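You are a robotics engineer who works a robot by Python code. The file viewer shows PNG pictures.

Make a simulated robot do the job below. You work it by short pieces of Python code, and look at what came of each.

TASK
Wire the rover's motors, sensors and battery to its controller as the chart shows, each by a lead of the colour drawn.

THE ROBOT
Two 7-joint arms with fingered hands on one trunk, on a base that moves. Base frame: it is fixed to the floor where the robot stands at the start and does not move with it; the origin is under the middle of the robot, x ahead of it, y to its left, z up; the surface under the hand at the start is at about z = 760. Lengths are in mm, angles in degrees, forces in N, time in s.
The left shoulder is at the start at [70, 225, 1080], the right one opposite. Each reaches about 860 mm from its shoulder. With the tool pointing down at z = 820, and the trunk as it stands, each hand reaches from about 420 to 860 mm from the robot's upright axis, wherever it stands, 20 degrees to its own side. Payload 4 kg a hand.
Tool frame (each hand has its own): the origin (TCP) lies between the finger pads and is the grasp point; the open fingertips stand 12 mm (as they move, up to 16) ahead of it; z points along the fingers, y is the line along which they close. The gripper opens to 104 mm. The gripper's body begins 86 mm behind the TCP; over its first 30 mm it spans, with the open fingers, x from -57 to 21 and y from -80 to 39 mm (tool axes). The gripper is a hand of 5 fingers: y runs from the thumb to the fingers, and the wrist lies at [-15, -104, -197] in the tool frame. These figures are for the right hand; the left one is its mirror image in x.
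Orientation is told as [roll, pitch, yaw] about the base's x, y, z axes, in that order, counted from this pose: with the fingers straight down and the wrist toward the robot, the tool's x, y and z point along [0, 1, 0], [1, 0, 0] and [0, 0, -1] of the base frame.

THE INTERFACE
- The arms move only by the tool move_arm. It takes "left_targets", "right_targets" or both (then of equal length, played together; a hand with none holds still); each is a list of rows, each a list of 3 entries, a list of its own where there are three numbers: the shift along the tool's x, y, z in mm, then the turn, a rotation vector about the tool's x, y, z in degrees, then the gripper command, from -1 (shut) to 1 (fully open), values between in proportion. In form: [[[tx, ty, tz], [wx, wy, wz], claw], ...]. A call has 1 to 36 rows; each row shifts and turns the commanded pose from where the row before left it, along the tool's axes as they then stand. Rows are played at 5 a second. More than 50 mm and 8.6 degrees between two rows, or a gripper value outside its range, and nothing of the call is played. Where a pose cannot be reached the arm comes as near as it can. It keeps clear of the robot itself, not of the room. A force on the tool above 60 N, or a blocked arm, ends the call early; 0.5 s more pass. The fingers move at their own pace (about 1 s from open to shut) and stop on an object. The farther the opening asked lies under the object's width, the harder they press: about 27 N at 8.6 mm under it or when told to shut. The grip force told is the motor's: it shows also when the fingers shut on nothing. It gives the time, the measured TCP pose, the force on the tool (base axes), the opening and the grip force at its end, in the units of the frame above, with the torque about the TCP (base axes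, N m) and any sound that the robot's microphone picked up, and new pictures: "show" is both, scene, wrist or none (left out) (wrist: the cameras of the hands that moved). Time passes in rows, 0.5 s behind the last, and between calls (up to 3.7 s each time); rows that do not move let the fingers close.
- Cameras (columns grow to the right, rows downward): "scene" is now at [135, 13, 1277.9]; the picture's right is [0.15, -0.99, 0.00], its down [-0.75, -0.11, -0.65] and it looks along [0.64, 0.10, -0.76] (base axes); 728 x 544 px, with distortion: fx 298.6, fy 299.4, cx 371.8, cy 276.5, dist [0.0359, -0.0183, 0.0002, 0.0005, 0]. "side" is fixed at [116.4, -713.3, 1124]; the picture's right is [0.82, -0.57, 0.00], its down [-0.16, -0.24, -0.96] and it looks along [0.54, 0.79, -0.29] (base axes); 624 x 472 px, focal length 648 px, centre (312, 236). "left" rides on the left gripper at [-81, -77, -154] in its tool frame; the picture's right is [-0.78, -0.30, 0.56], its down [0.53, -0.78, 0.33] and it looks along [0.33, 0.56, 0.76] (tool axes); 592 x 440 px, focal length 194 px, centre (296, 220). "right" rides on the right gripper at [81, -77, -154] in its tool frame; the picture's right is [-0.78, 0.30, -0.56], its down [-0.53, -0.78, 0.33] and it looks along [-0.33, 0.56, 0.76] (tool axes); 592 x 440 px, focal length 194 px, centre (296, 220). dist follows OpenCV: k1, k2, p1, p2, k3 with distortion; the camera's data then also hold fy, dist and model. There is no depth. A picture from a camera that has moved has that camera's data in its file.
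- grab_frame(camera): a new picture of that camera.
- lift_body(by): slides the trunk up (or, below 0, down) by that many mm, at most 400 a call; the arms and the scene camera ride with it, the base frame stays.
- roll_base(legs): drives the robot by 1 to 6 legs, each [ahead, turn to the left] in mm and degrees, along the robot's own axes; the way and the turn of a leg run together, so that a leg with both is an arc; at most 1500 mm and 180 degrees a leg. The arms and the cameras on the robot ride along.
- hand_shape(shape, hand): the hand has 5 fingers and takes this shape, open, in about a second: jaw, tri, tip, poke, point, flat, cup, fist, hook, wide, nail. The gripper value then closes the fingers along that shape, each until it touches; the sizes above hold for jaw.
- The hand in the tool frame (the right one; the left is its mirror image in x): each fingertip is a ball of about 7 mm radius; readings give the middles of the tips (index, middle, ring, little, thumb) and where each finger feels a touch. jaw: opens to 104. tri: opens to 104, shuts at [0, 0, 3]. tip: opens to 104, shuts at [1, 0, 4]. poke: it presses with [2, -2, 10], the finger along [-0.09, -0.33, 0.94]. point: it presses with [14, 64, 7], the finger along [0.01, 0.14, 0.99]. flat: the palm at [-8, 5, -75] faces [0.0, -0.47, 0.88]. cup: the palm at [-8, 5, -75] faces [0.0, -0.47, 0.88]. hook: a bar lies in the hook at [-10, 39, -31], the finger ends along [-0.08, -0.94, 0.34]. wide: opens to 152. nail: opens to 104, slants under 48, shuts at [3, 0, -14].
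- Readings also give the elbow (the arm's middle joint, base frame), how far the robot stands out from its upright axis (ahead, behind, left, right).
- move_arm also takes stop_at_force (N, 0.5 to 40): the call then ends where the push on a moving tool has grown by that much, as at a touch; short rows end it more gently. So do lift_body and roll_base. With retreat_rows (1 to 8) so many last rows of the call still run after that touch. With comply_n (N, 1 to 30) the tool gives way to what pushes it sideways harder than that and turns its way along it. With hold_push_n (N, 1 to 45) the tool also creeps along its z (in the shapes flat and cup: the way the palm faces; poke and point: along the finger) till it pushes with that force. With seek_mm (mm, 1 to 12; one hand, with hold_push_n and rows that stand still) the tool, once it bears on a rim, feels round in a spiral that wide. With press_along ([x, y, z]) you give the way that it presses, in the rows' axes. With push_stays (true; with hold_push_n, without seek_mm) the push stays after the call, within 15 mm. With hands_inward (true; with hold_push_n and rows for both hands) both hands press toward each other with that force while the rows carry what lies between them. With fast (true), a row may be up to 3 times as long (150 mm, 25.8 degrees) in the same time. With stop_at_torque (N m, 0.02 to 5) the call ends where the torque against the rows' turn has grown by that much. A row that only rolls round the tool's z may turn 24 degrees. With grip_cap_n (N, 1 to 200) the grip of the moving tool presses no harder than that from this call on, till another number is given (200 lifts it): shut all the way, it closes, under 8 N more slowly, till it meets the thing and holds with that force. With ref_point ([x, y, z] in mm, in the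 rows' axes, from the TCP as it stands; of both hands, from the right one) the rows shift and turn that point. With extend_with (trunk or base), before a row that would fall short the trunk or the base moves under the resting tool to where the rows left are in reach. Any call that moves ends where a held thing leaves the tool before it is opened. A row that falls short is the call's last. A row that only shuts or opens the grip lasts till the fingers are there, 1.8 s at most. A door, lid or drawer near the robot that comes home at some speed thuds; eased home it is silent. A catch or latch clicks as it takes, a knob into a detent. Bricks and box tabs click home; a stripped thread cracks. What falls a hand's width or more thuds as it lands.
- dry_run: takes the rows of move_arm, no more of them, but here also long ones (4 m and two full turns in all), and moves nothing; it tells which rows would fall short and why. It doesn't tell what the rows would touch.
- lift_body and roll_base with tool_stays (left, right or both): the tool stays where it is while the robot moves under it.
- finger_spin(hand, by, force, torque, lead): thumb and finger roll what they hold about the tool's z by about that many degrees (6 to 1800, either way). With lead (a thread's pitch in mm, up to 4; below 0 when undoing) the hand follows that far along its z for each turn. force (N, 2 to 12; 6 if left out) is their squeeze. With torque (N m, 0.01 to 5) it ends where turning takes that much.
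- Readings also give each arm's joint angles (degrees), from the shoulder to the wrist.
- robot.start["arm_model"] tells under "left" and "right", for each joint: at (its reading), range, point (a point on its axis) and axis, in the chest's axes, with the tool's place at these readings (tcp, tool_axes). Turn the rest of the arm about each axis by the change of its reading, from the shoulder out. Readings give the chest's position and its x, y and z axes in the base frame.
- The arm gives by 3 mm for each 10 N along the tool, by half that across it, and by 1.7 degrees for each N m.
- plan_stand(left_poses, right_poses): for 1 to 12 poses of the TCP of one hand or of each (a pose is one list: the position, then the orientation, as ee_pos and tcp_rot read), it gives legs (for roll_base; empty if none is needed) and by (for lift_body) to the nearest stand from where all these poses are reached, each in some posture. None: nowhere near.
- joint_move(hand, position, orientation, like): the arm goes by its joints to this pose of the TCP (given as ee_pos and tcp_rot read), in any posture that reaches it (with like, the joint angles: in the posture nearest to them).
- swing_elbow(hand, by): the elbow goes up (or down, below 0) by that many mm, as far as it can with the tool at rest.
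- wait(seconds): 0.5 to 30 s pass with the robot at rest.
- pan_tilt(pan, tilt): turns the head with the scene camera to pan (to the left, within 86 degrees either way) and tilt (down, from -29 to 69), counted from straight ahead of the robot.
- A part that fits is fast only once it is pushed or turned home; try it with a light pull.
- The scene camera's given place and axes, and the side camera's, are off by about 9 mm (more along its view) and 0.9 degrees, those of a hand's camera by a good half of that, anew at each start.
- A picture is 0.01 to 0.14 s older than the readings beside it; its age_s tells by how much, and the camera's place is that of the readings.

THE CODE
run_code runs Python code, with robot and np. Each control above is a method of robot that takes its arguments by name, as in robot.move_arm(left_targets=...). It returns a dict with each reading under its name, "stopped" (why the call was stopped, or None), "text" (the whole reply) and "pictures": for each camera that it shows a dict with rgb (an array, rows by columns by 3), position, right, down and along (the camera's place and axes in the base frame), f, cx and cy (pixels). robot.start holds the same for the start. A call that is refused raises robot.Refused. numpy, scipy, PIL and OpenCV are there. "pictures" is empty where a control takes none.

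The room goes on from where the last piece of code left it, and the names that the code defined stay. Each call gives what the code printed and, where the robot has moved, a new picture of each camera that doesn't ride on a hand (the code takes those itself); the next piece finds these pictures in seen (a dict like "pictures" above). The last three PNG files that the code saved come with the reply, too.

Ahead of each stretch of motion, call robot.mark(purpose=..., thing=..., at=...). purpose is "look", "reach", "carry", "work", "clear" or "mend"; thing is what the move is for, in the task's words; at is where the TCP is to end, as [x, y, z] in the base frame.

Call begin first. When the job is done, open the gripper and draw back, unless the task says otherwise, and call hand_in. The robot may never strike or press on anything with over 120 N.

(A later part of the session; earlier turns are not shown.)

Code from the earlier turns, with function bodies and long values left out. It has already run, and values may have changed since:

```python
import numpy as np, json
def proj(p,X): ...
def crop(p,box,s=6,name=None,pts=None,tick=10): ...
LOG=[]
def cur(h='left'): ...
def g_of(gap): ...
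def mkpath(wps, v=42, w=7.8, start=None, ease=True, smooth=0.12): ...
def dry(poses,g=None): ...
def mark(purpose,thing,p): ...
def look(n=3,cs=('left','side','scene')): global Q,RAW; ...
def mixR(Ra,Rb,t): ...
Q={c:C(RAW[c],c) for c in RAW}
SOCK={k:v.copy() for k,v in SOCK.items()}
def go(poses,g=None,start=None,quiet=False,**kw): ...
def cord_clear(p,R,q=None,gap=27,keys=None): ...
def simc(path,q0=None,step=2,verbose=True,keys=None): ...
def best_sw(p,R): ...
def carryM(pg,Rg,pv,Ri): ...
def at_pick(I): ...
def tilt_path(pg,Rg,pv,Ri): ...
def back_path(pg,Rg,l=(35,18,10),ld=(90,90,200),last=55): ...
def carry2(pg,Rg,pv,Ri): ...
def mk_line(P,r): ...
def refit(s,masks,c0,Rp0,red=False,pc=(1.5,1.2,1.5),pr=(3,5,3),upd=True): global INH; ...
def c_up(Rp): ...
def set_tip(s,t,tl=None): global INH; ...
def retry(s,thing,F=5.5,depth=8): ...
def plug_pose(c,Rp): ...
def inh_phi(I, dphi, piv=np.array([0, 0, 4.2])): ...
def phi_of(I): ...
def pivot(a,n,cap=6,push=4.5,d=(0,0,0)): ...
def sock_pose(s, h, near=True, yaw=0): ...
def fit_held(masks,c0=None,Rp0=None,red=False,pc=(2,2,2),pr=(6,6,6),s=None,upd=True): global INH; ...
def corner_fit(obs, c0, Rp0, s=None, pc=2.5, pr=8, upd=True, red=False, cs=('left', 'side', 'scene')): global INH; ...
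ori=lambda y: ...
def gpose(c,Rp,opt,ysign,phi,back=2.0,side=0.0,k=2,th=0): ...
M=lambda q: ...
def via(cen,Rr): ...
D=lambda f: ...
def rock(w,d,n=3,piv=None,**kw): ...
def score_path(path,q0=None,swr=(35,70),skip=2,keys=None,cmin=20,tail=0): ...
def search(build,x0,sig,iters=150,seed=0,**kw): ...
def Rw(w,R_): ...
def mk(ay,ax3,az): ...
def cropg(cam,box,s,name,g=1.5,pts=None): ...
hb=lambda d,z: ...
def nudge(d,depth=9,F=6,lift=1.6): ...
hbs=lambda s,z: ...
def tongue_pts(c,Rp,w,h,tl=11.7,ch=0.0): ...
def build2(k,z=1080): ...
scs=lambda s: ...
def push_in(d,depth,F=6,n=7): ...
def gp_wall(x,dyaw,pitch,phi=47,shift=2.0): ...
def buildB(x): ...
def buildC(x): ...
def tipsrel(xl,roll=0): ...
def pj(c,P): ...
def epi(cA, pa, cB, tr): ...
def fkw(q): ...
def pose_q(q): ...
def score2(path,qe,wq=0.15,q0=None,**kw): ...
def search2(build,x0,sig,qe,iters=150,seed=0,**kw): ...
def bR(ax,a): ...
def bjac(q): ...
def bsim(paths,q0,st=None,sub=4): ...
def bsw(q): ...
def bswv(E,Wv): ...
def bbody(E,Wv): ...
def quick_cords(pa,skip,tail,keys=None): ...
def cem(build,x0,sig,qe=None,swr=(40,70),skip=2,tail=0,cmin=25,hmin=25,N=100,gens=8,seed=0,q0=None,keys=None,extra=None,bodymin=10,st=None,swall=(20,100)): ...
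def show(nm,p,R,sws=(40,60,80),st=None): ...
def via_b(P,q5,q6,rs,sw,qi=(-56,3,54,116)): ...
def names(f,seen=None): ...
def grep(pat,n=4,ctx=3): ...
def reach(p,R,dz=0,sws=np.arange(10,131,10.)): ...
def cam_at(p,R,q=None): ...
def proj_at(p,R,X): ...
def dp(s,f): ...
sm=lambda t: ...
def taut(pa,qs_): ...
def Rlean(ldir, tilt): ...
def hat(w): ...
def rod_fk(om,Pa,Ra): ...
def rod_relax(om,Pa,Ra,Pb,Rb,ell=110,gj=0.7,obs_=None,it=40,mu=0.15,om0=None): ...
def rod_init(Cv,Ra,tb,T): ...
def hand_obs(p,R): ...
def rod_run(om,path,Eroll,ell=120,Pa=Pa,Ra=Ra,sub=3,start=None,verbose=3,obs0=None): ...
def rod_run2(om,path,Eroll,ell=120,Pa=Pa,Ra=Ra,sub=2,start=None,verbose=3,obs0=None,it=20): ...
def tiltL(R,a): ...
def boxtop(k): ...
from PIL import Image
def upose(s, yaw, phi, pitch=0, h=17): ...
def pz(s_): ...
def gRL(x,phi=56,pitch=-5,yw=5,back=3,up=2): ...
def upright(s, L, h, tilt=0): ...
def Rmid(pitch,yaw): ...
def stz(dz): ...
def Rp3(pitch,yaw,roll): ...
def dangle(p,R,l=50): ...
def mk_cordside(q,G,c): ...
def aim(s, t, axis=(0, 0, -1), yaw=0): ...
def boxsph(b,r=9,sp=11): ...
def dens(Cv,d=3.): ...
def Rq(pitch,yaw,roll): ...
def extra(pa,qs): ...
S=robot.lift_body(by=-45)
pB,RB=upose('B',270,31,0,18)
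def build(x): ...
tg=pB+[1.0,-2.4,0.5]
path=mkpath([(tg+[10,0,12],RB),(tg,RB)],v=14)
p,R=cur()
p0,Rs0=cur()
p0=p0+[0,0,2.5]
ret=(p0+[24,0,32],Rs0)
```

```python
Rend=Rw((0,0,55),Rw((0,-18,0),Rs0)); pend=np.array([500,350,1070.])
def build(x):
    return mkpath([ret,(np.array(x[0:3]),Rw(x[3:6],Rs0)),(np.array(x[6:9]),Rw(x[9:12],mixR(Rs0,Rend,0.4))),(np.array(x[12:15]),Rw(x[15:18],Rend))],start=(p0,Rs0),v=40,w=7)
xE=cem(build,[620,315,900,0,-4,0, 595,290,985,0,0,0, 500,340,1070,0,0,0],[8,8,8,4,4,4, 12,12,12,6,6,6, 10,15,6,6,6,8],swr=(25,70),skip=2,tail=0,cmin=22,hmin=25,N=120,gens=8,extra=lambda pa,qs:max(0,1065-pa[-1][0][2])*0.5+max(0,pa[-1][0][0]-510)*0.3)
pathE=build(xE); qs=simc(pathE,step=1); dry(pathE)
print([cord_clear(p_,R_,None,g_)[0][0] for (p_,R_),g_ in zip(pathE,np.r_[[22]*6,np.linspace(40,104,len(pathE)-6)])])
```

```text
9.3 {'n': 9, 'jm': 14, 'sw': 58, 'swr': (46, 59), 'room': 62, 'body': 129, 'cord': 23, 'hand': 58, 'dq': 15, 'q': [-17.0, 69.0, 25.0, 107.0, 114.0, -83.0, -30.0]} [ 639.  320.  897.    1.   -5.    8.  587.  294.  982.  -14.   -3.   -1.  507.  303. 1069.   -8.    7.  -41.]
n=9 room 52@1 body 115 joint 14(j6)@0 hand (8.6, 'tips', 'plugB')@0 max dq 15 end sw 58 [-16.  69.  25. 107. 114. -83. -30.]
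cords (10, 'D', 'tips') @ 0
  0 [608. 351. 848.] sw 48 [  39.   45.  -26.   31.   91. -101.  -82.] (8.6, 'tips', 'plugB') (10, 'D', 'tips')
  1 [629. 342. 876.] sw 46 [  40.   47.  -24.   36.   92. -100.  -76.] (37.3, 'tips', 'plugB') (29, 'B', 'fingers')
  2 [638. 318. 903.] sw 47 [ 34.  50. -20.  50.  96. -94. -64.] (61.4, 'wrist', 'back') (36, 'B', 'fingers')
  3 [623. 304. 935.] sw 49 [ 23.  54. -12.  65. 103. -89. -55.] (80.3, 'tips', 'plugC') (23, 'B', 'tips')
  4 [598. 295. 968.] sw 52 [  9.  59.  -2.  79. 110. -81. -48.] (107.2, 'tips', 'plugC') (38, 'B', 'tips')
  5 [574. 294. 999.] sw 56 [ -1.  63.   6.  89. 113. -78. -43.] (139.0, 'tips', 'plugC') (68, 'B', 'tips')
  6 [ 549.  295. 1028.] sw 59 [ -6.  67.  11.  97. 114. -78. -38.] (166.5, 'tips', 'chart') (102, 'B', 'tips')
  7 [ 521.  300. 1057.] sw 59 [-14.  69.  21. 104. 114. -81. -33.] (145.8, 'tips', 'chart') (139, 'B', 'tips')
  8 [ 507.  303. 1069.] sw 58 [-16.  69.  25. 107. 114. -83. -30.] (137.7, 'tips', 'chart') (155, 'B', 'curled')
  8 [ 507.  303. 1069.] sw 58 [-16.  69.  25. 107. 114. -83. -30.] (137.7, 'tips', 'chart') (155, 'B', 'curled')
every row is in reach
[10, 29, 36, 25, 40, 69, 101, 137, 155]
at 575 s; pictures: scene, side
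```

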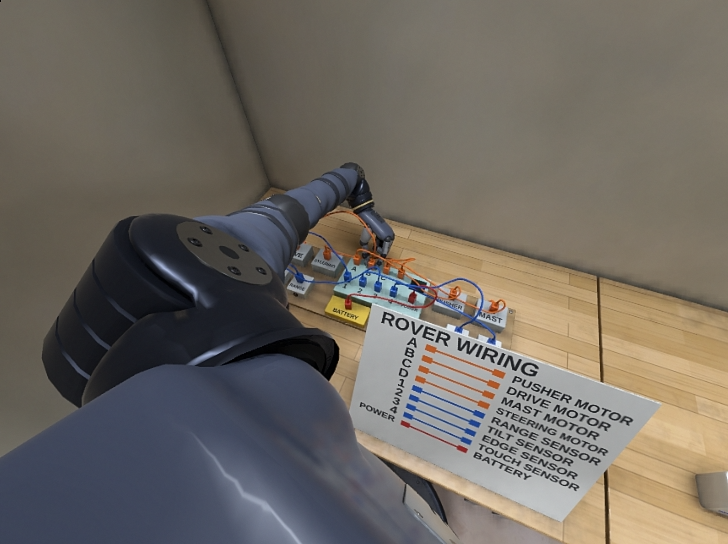

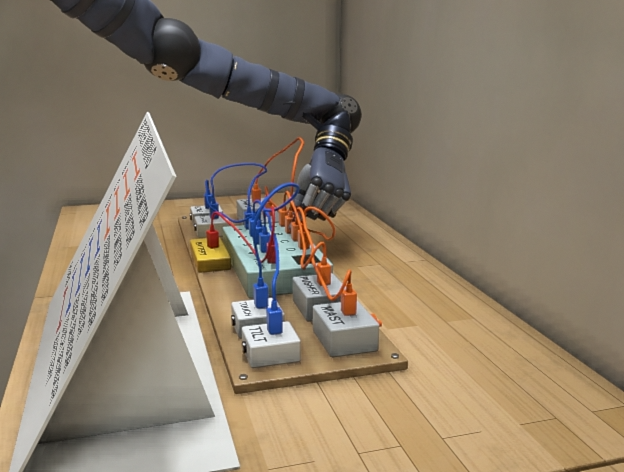

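```python
p,R=cur(); off=np.array([0,0.5,4.0])
mark('clear','orange lead plug in B',pathE[-1][0])
ps=[(p+[0,0,4.5],R),(p+[0,0,5.8],R),(p+[0,0,6.5],R)]+[(a+off,b) for a,b in pathE]
gs=[-1,g_of(20),g_of(20)]+[g_of(20)]*5+[g_of(50),1,1,1]
go(ps,gs); print(S.get('heard'))
look(8)
Image.fromarray(RAW['left']['rgb'].astype('uint8')).resize((1184,880),Image.LANCZOS).save('/tmp/l.png')
cropg('side',(185,130,400,345),5,'/tmp/a.png',1.15)
cropg('scene',(270,200,530,350),5,'/tmp/b.png',1.2)
```

```text
t 577.8 stop: None | p [ 506.31  303.74 1066.4 ] F [-0.41 -0.66 -1.  ] Tq [-0.02 -0.02 -0.01] gap 98.8 gf 0.0 
  q [-19.9, 70.0, 28.1, 108.4, 114.3, -82.3, -30.0] sw 59 arm clear 175 chest z 1282.6 tips [-0.2, 57.7, 2.3] [0.1, -59.2, 1.3]
   left joints allow a turn about the tool's z of : [80.0, -230.0]
  err [-1.12  0.25 -6.83] [ 0.28 -0.3   0.33]
None
at 578 s; pictures: scene, side, l.png, a.png, b.png
```

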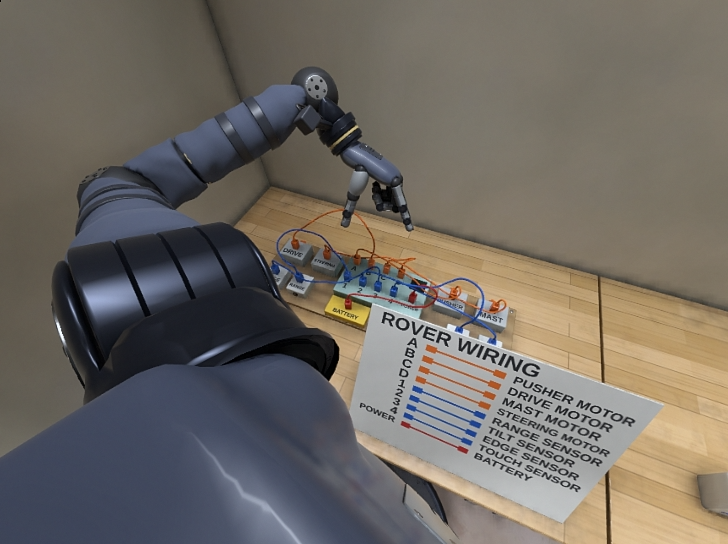

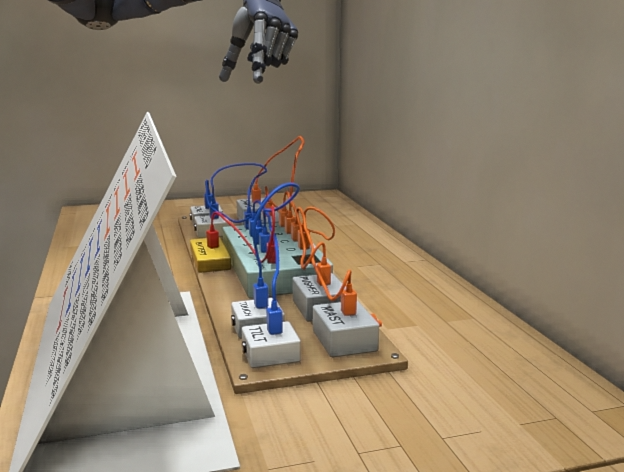

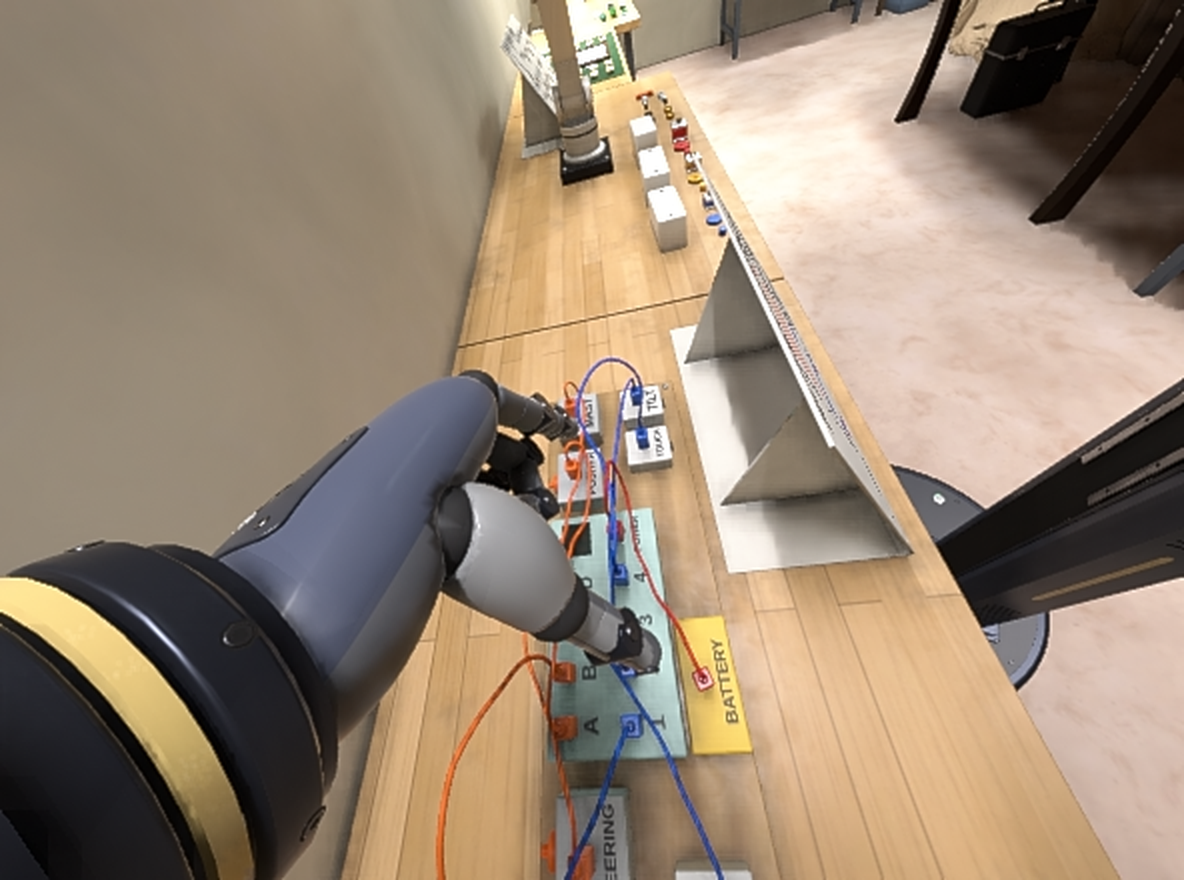

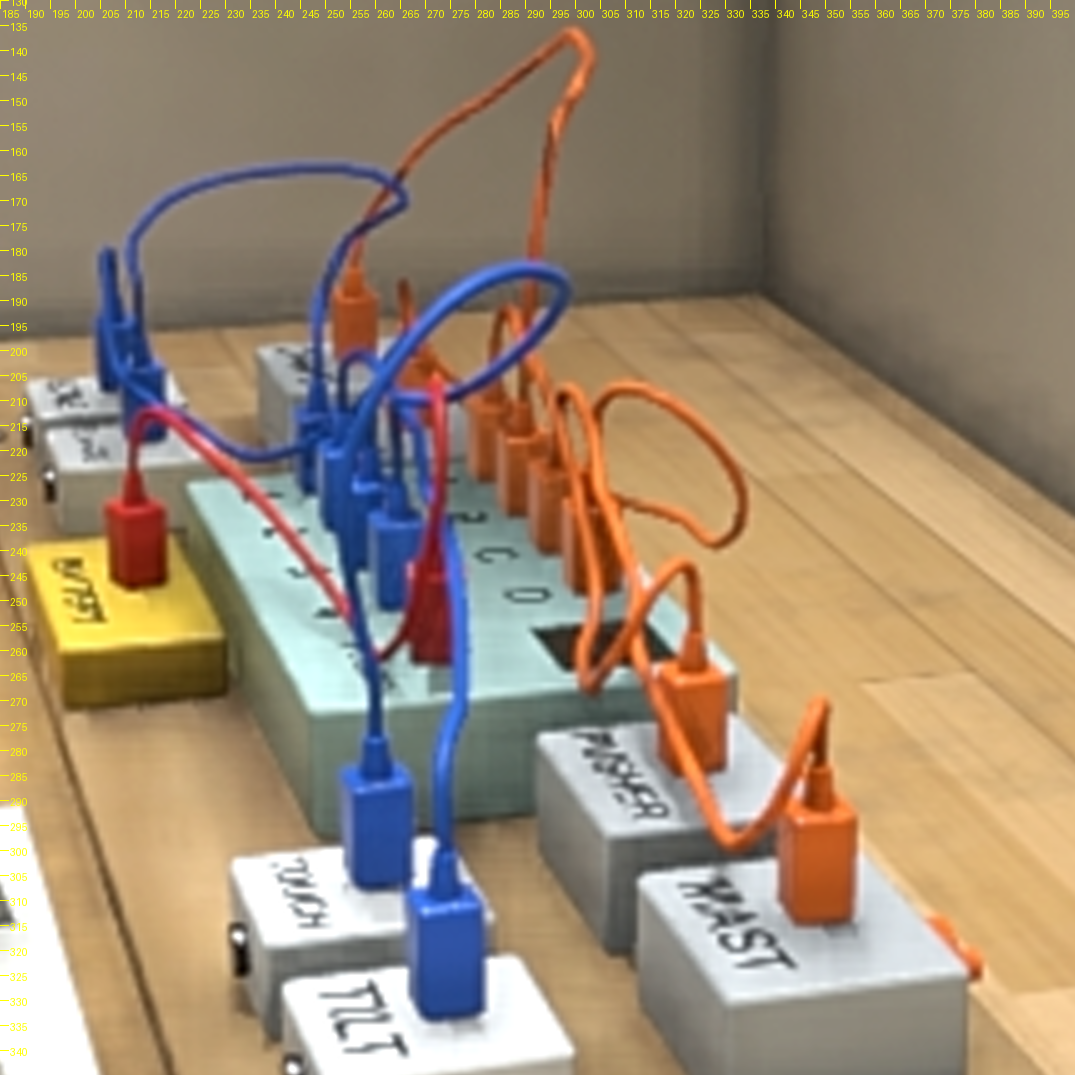

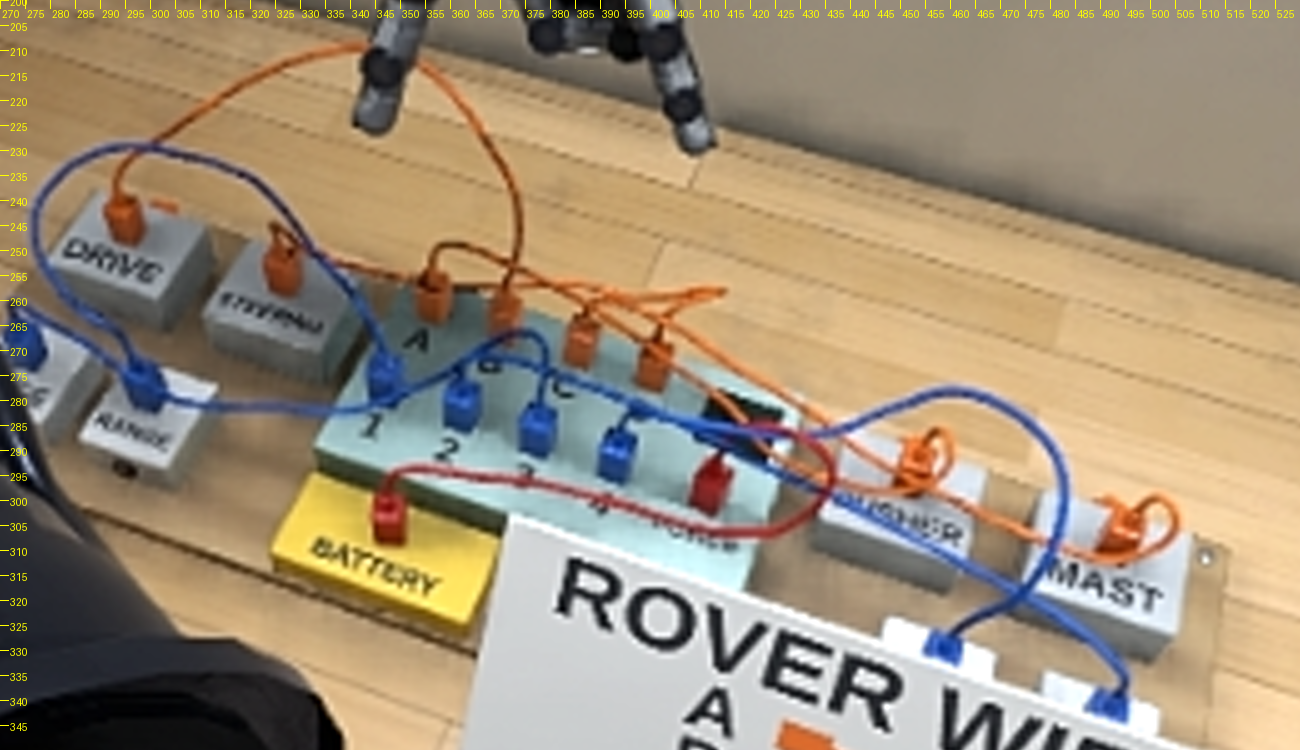

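```python
from PIL import ImageDraw
def tile(cam,s,half,px=300):
    uv=proj(Q[cam],np.vstack([hbs(s,0),hbs(s,28)])); c=uv.mean(0); d=dict(RAW[cam]); d['rgb']=np.clip(np.asarray(d['rgb'],float)*1.25,0,255)
    x0,y0=np.round(c-half); im=crop(d,(x0,y0,x0+2*half,y0+2*half),px/(2*half),None,pts=uv,tick=1000).resize((px,px)); ImageDraw.Draw(im).text((4,4),s,fill=(255,255,0)); return im
names=['A','B','C','D','1','2','3','4','POWER','BATTERY','DRIVE','STEERING','PUSHER','MAST','EDGE','RANGE','TOUCH','TILT']
for cam,fn in (('side','/tmp/a.png'),('scene','/tmp/b.png')):
    W=Image.new('RGB',(6*260,3*260))
    for i,s in enumerate(names): W.paste(tile(cam,s,(17 if s in('MAST','TILT','TOUCH','PUSHER') else 14) if cam=='side' else 9,260),((i%6)*260,(i//6)*260))
    W.save(fn)
cropg('scene',(345,295,670,530),4,'/tmp/c.png',1.05)
print([(s_['t'],s_['heard']) for s_ in LOG if s_.get('heard')])
```

```text
[(40.2, 'snap'), (61.4, 'snap'), (91.0, 'snap'), (119.2, 'snap'), (142.0, 'snap'), (164.6, 'snap'), (183.7, 'snap'), (202.6, 'snap'), (227.2, 'snap'), (293.9, 'snap'), (324.0, 'snap'), (351.3, 'snap'), (384.2, 'snap'), (409.0, 'snap'), (435.9, 'snap'), (486.9, 'snap'), (507.5, 'pop'), (510.6, 'snap'), (541.6, 'snap'), (564.7, 'snap')]
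at 578 s; pictures: a.png, b.png, c.png
```

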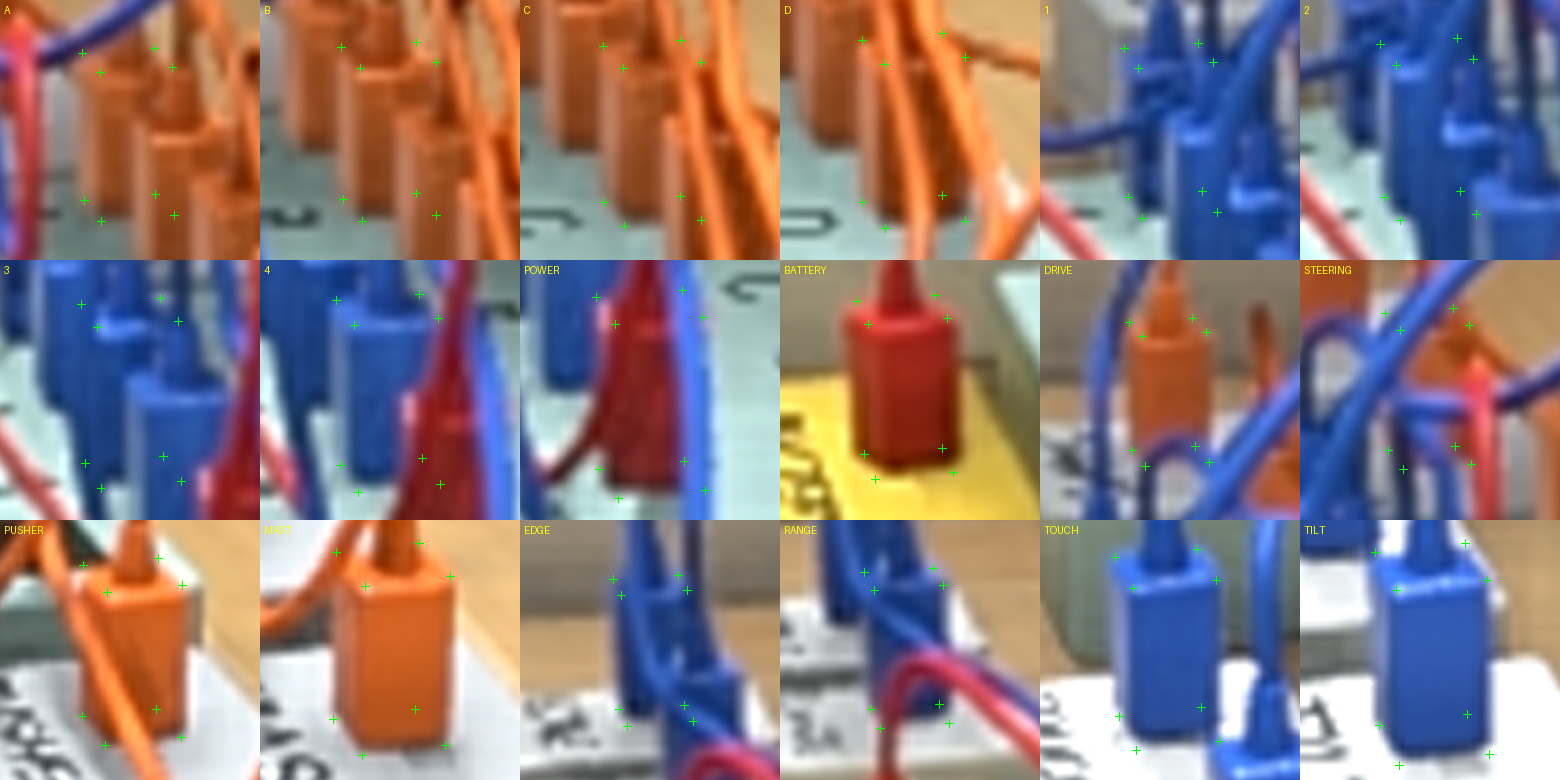

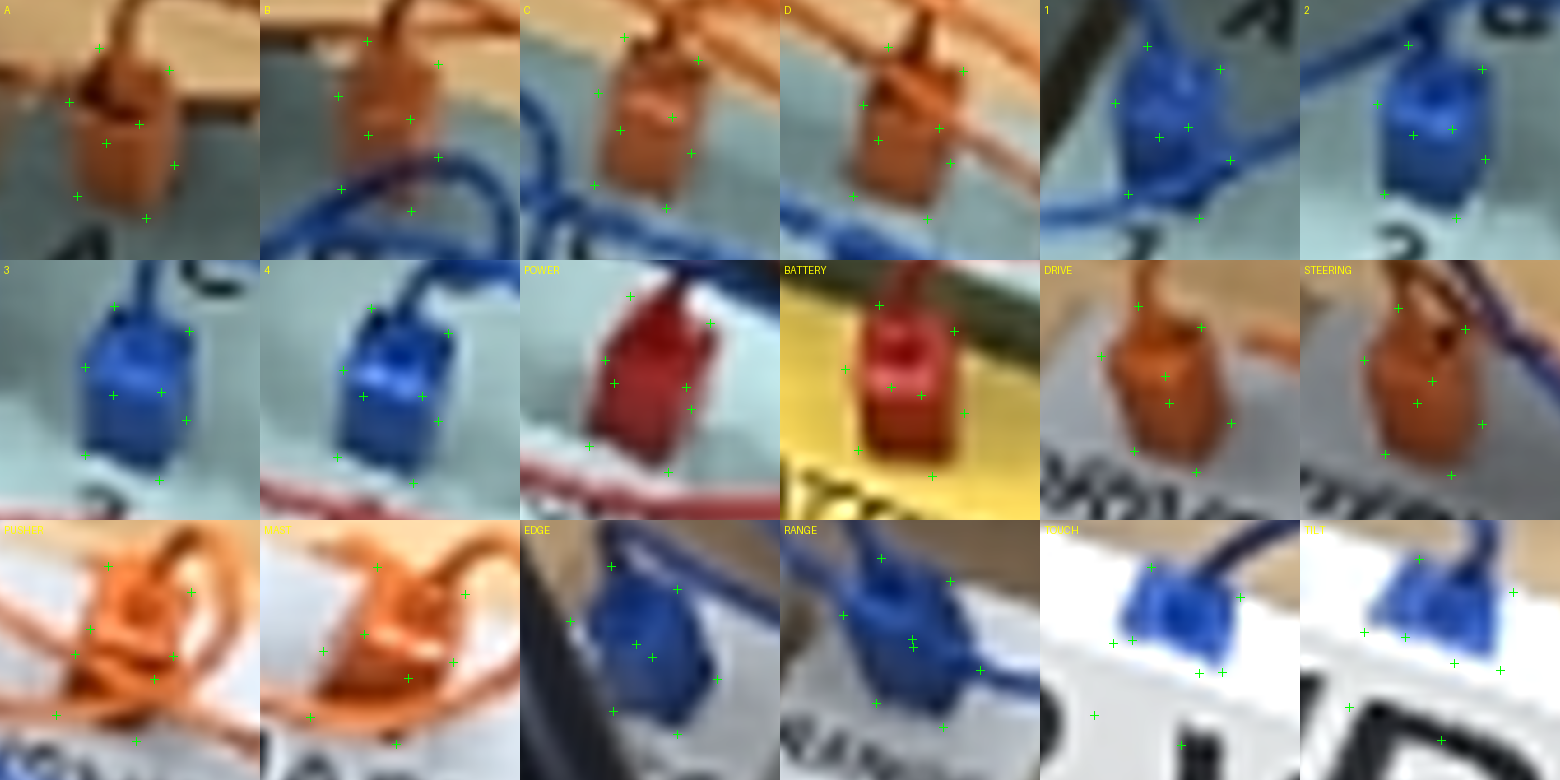

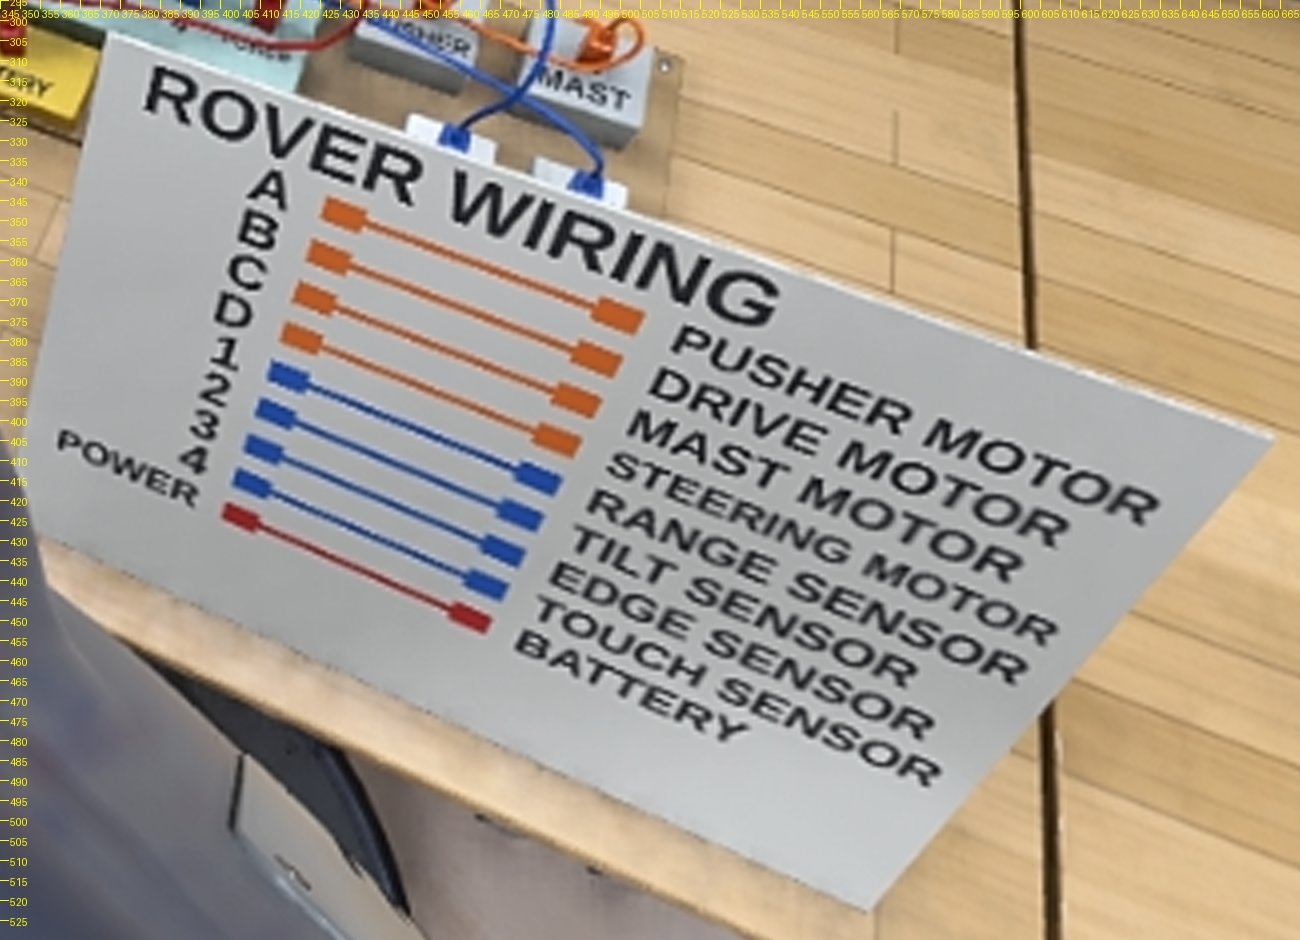

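Request:
hand_in()

```text
Handed in.
```

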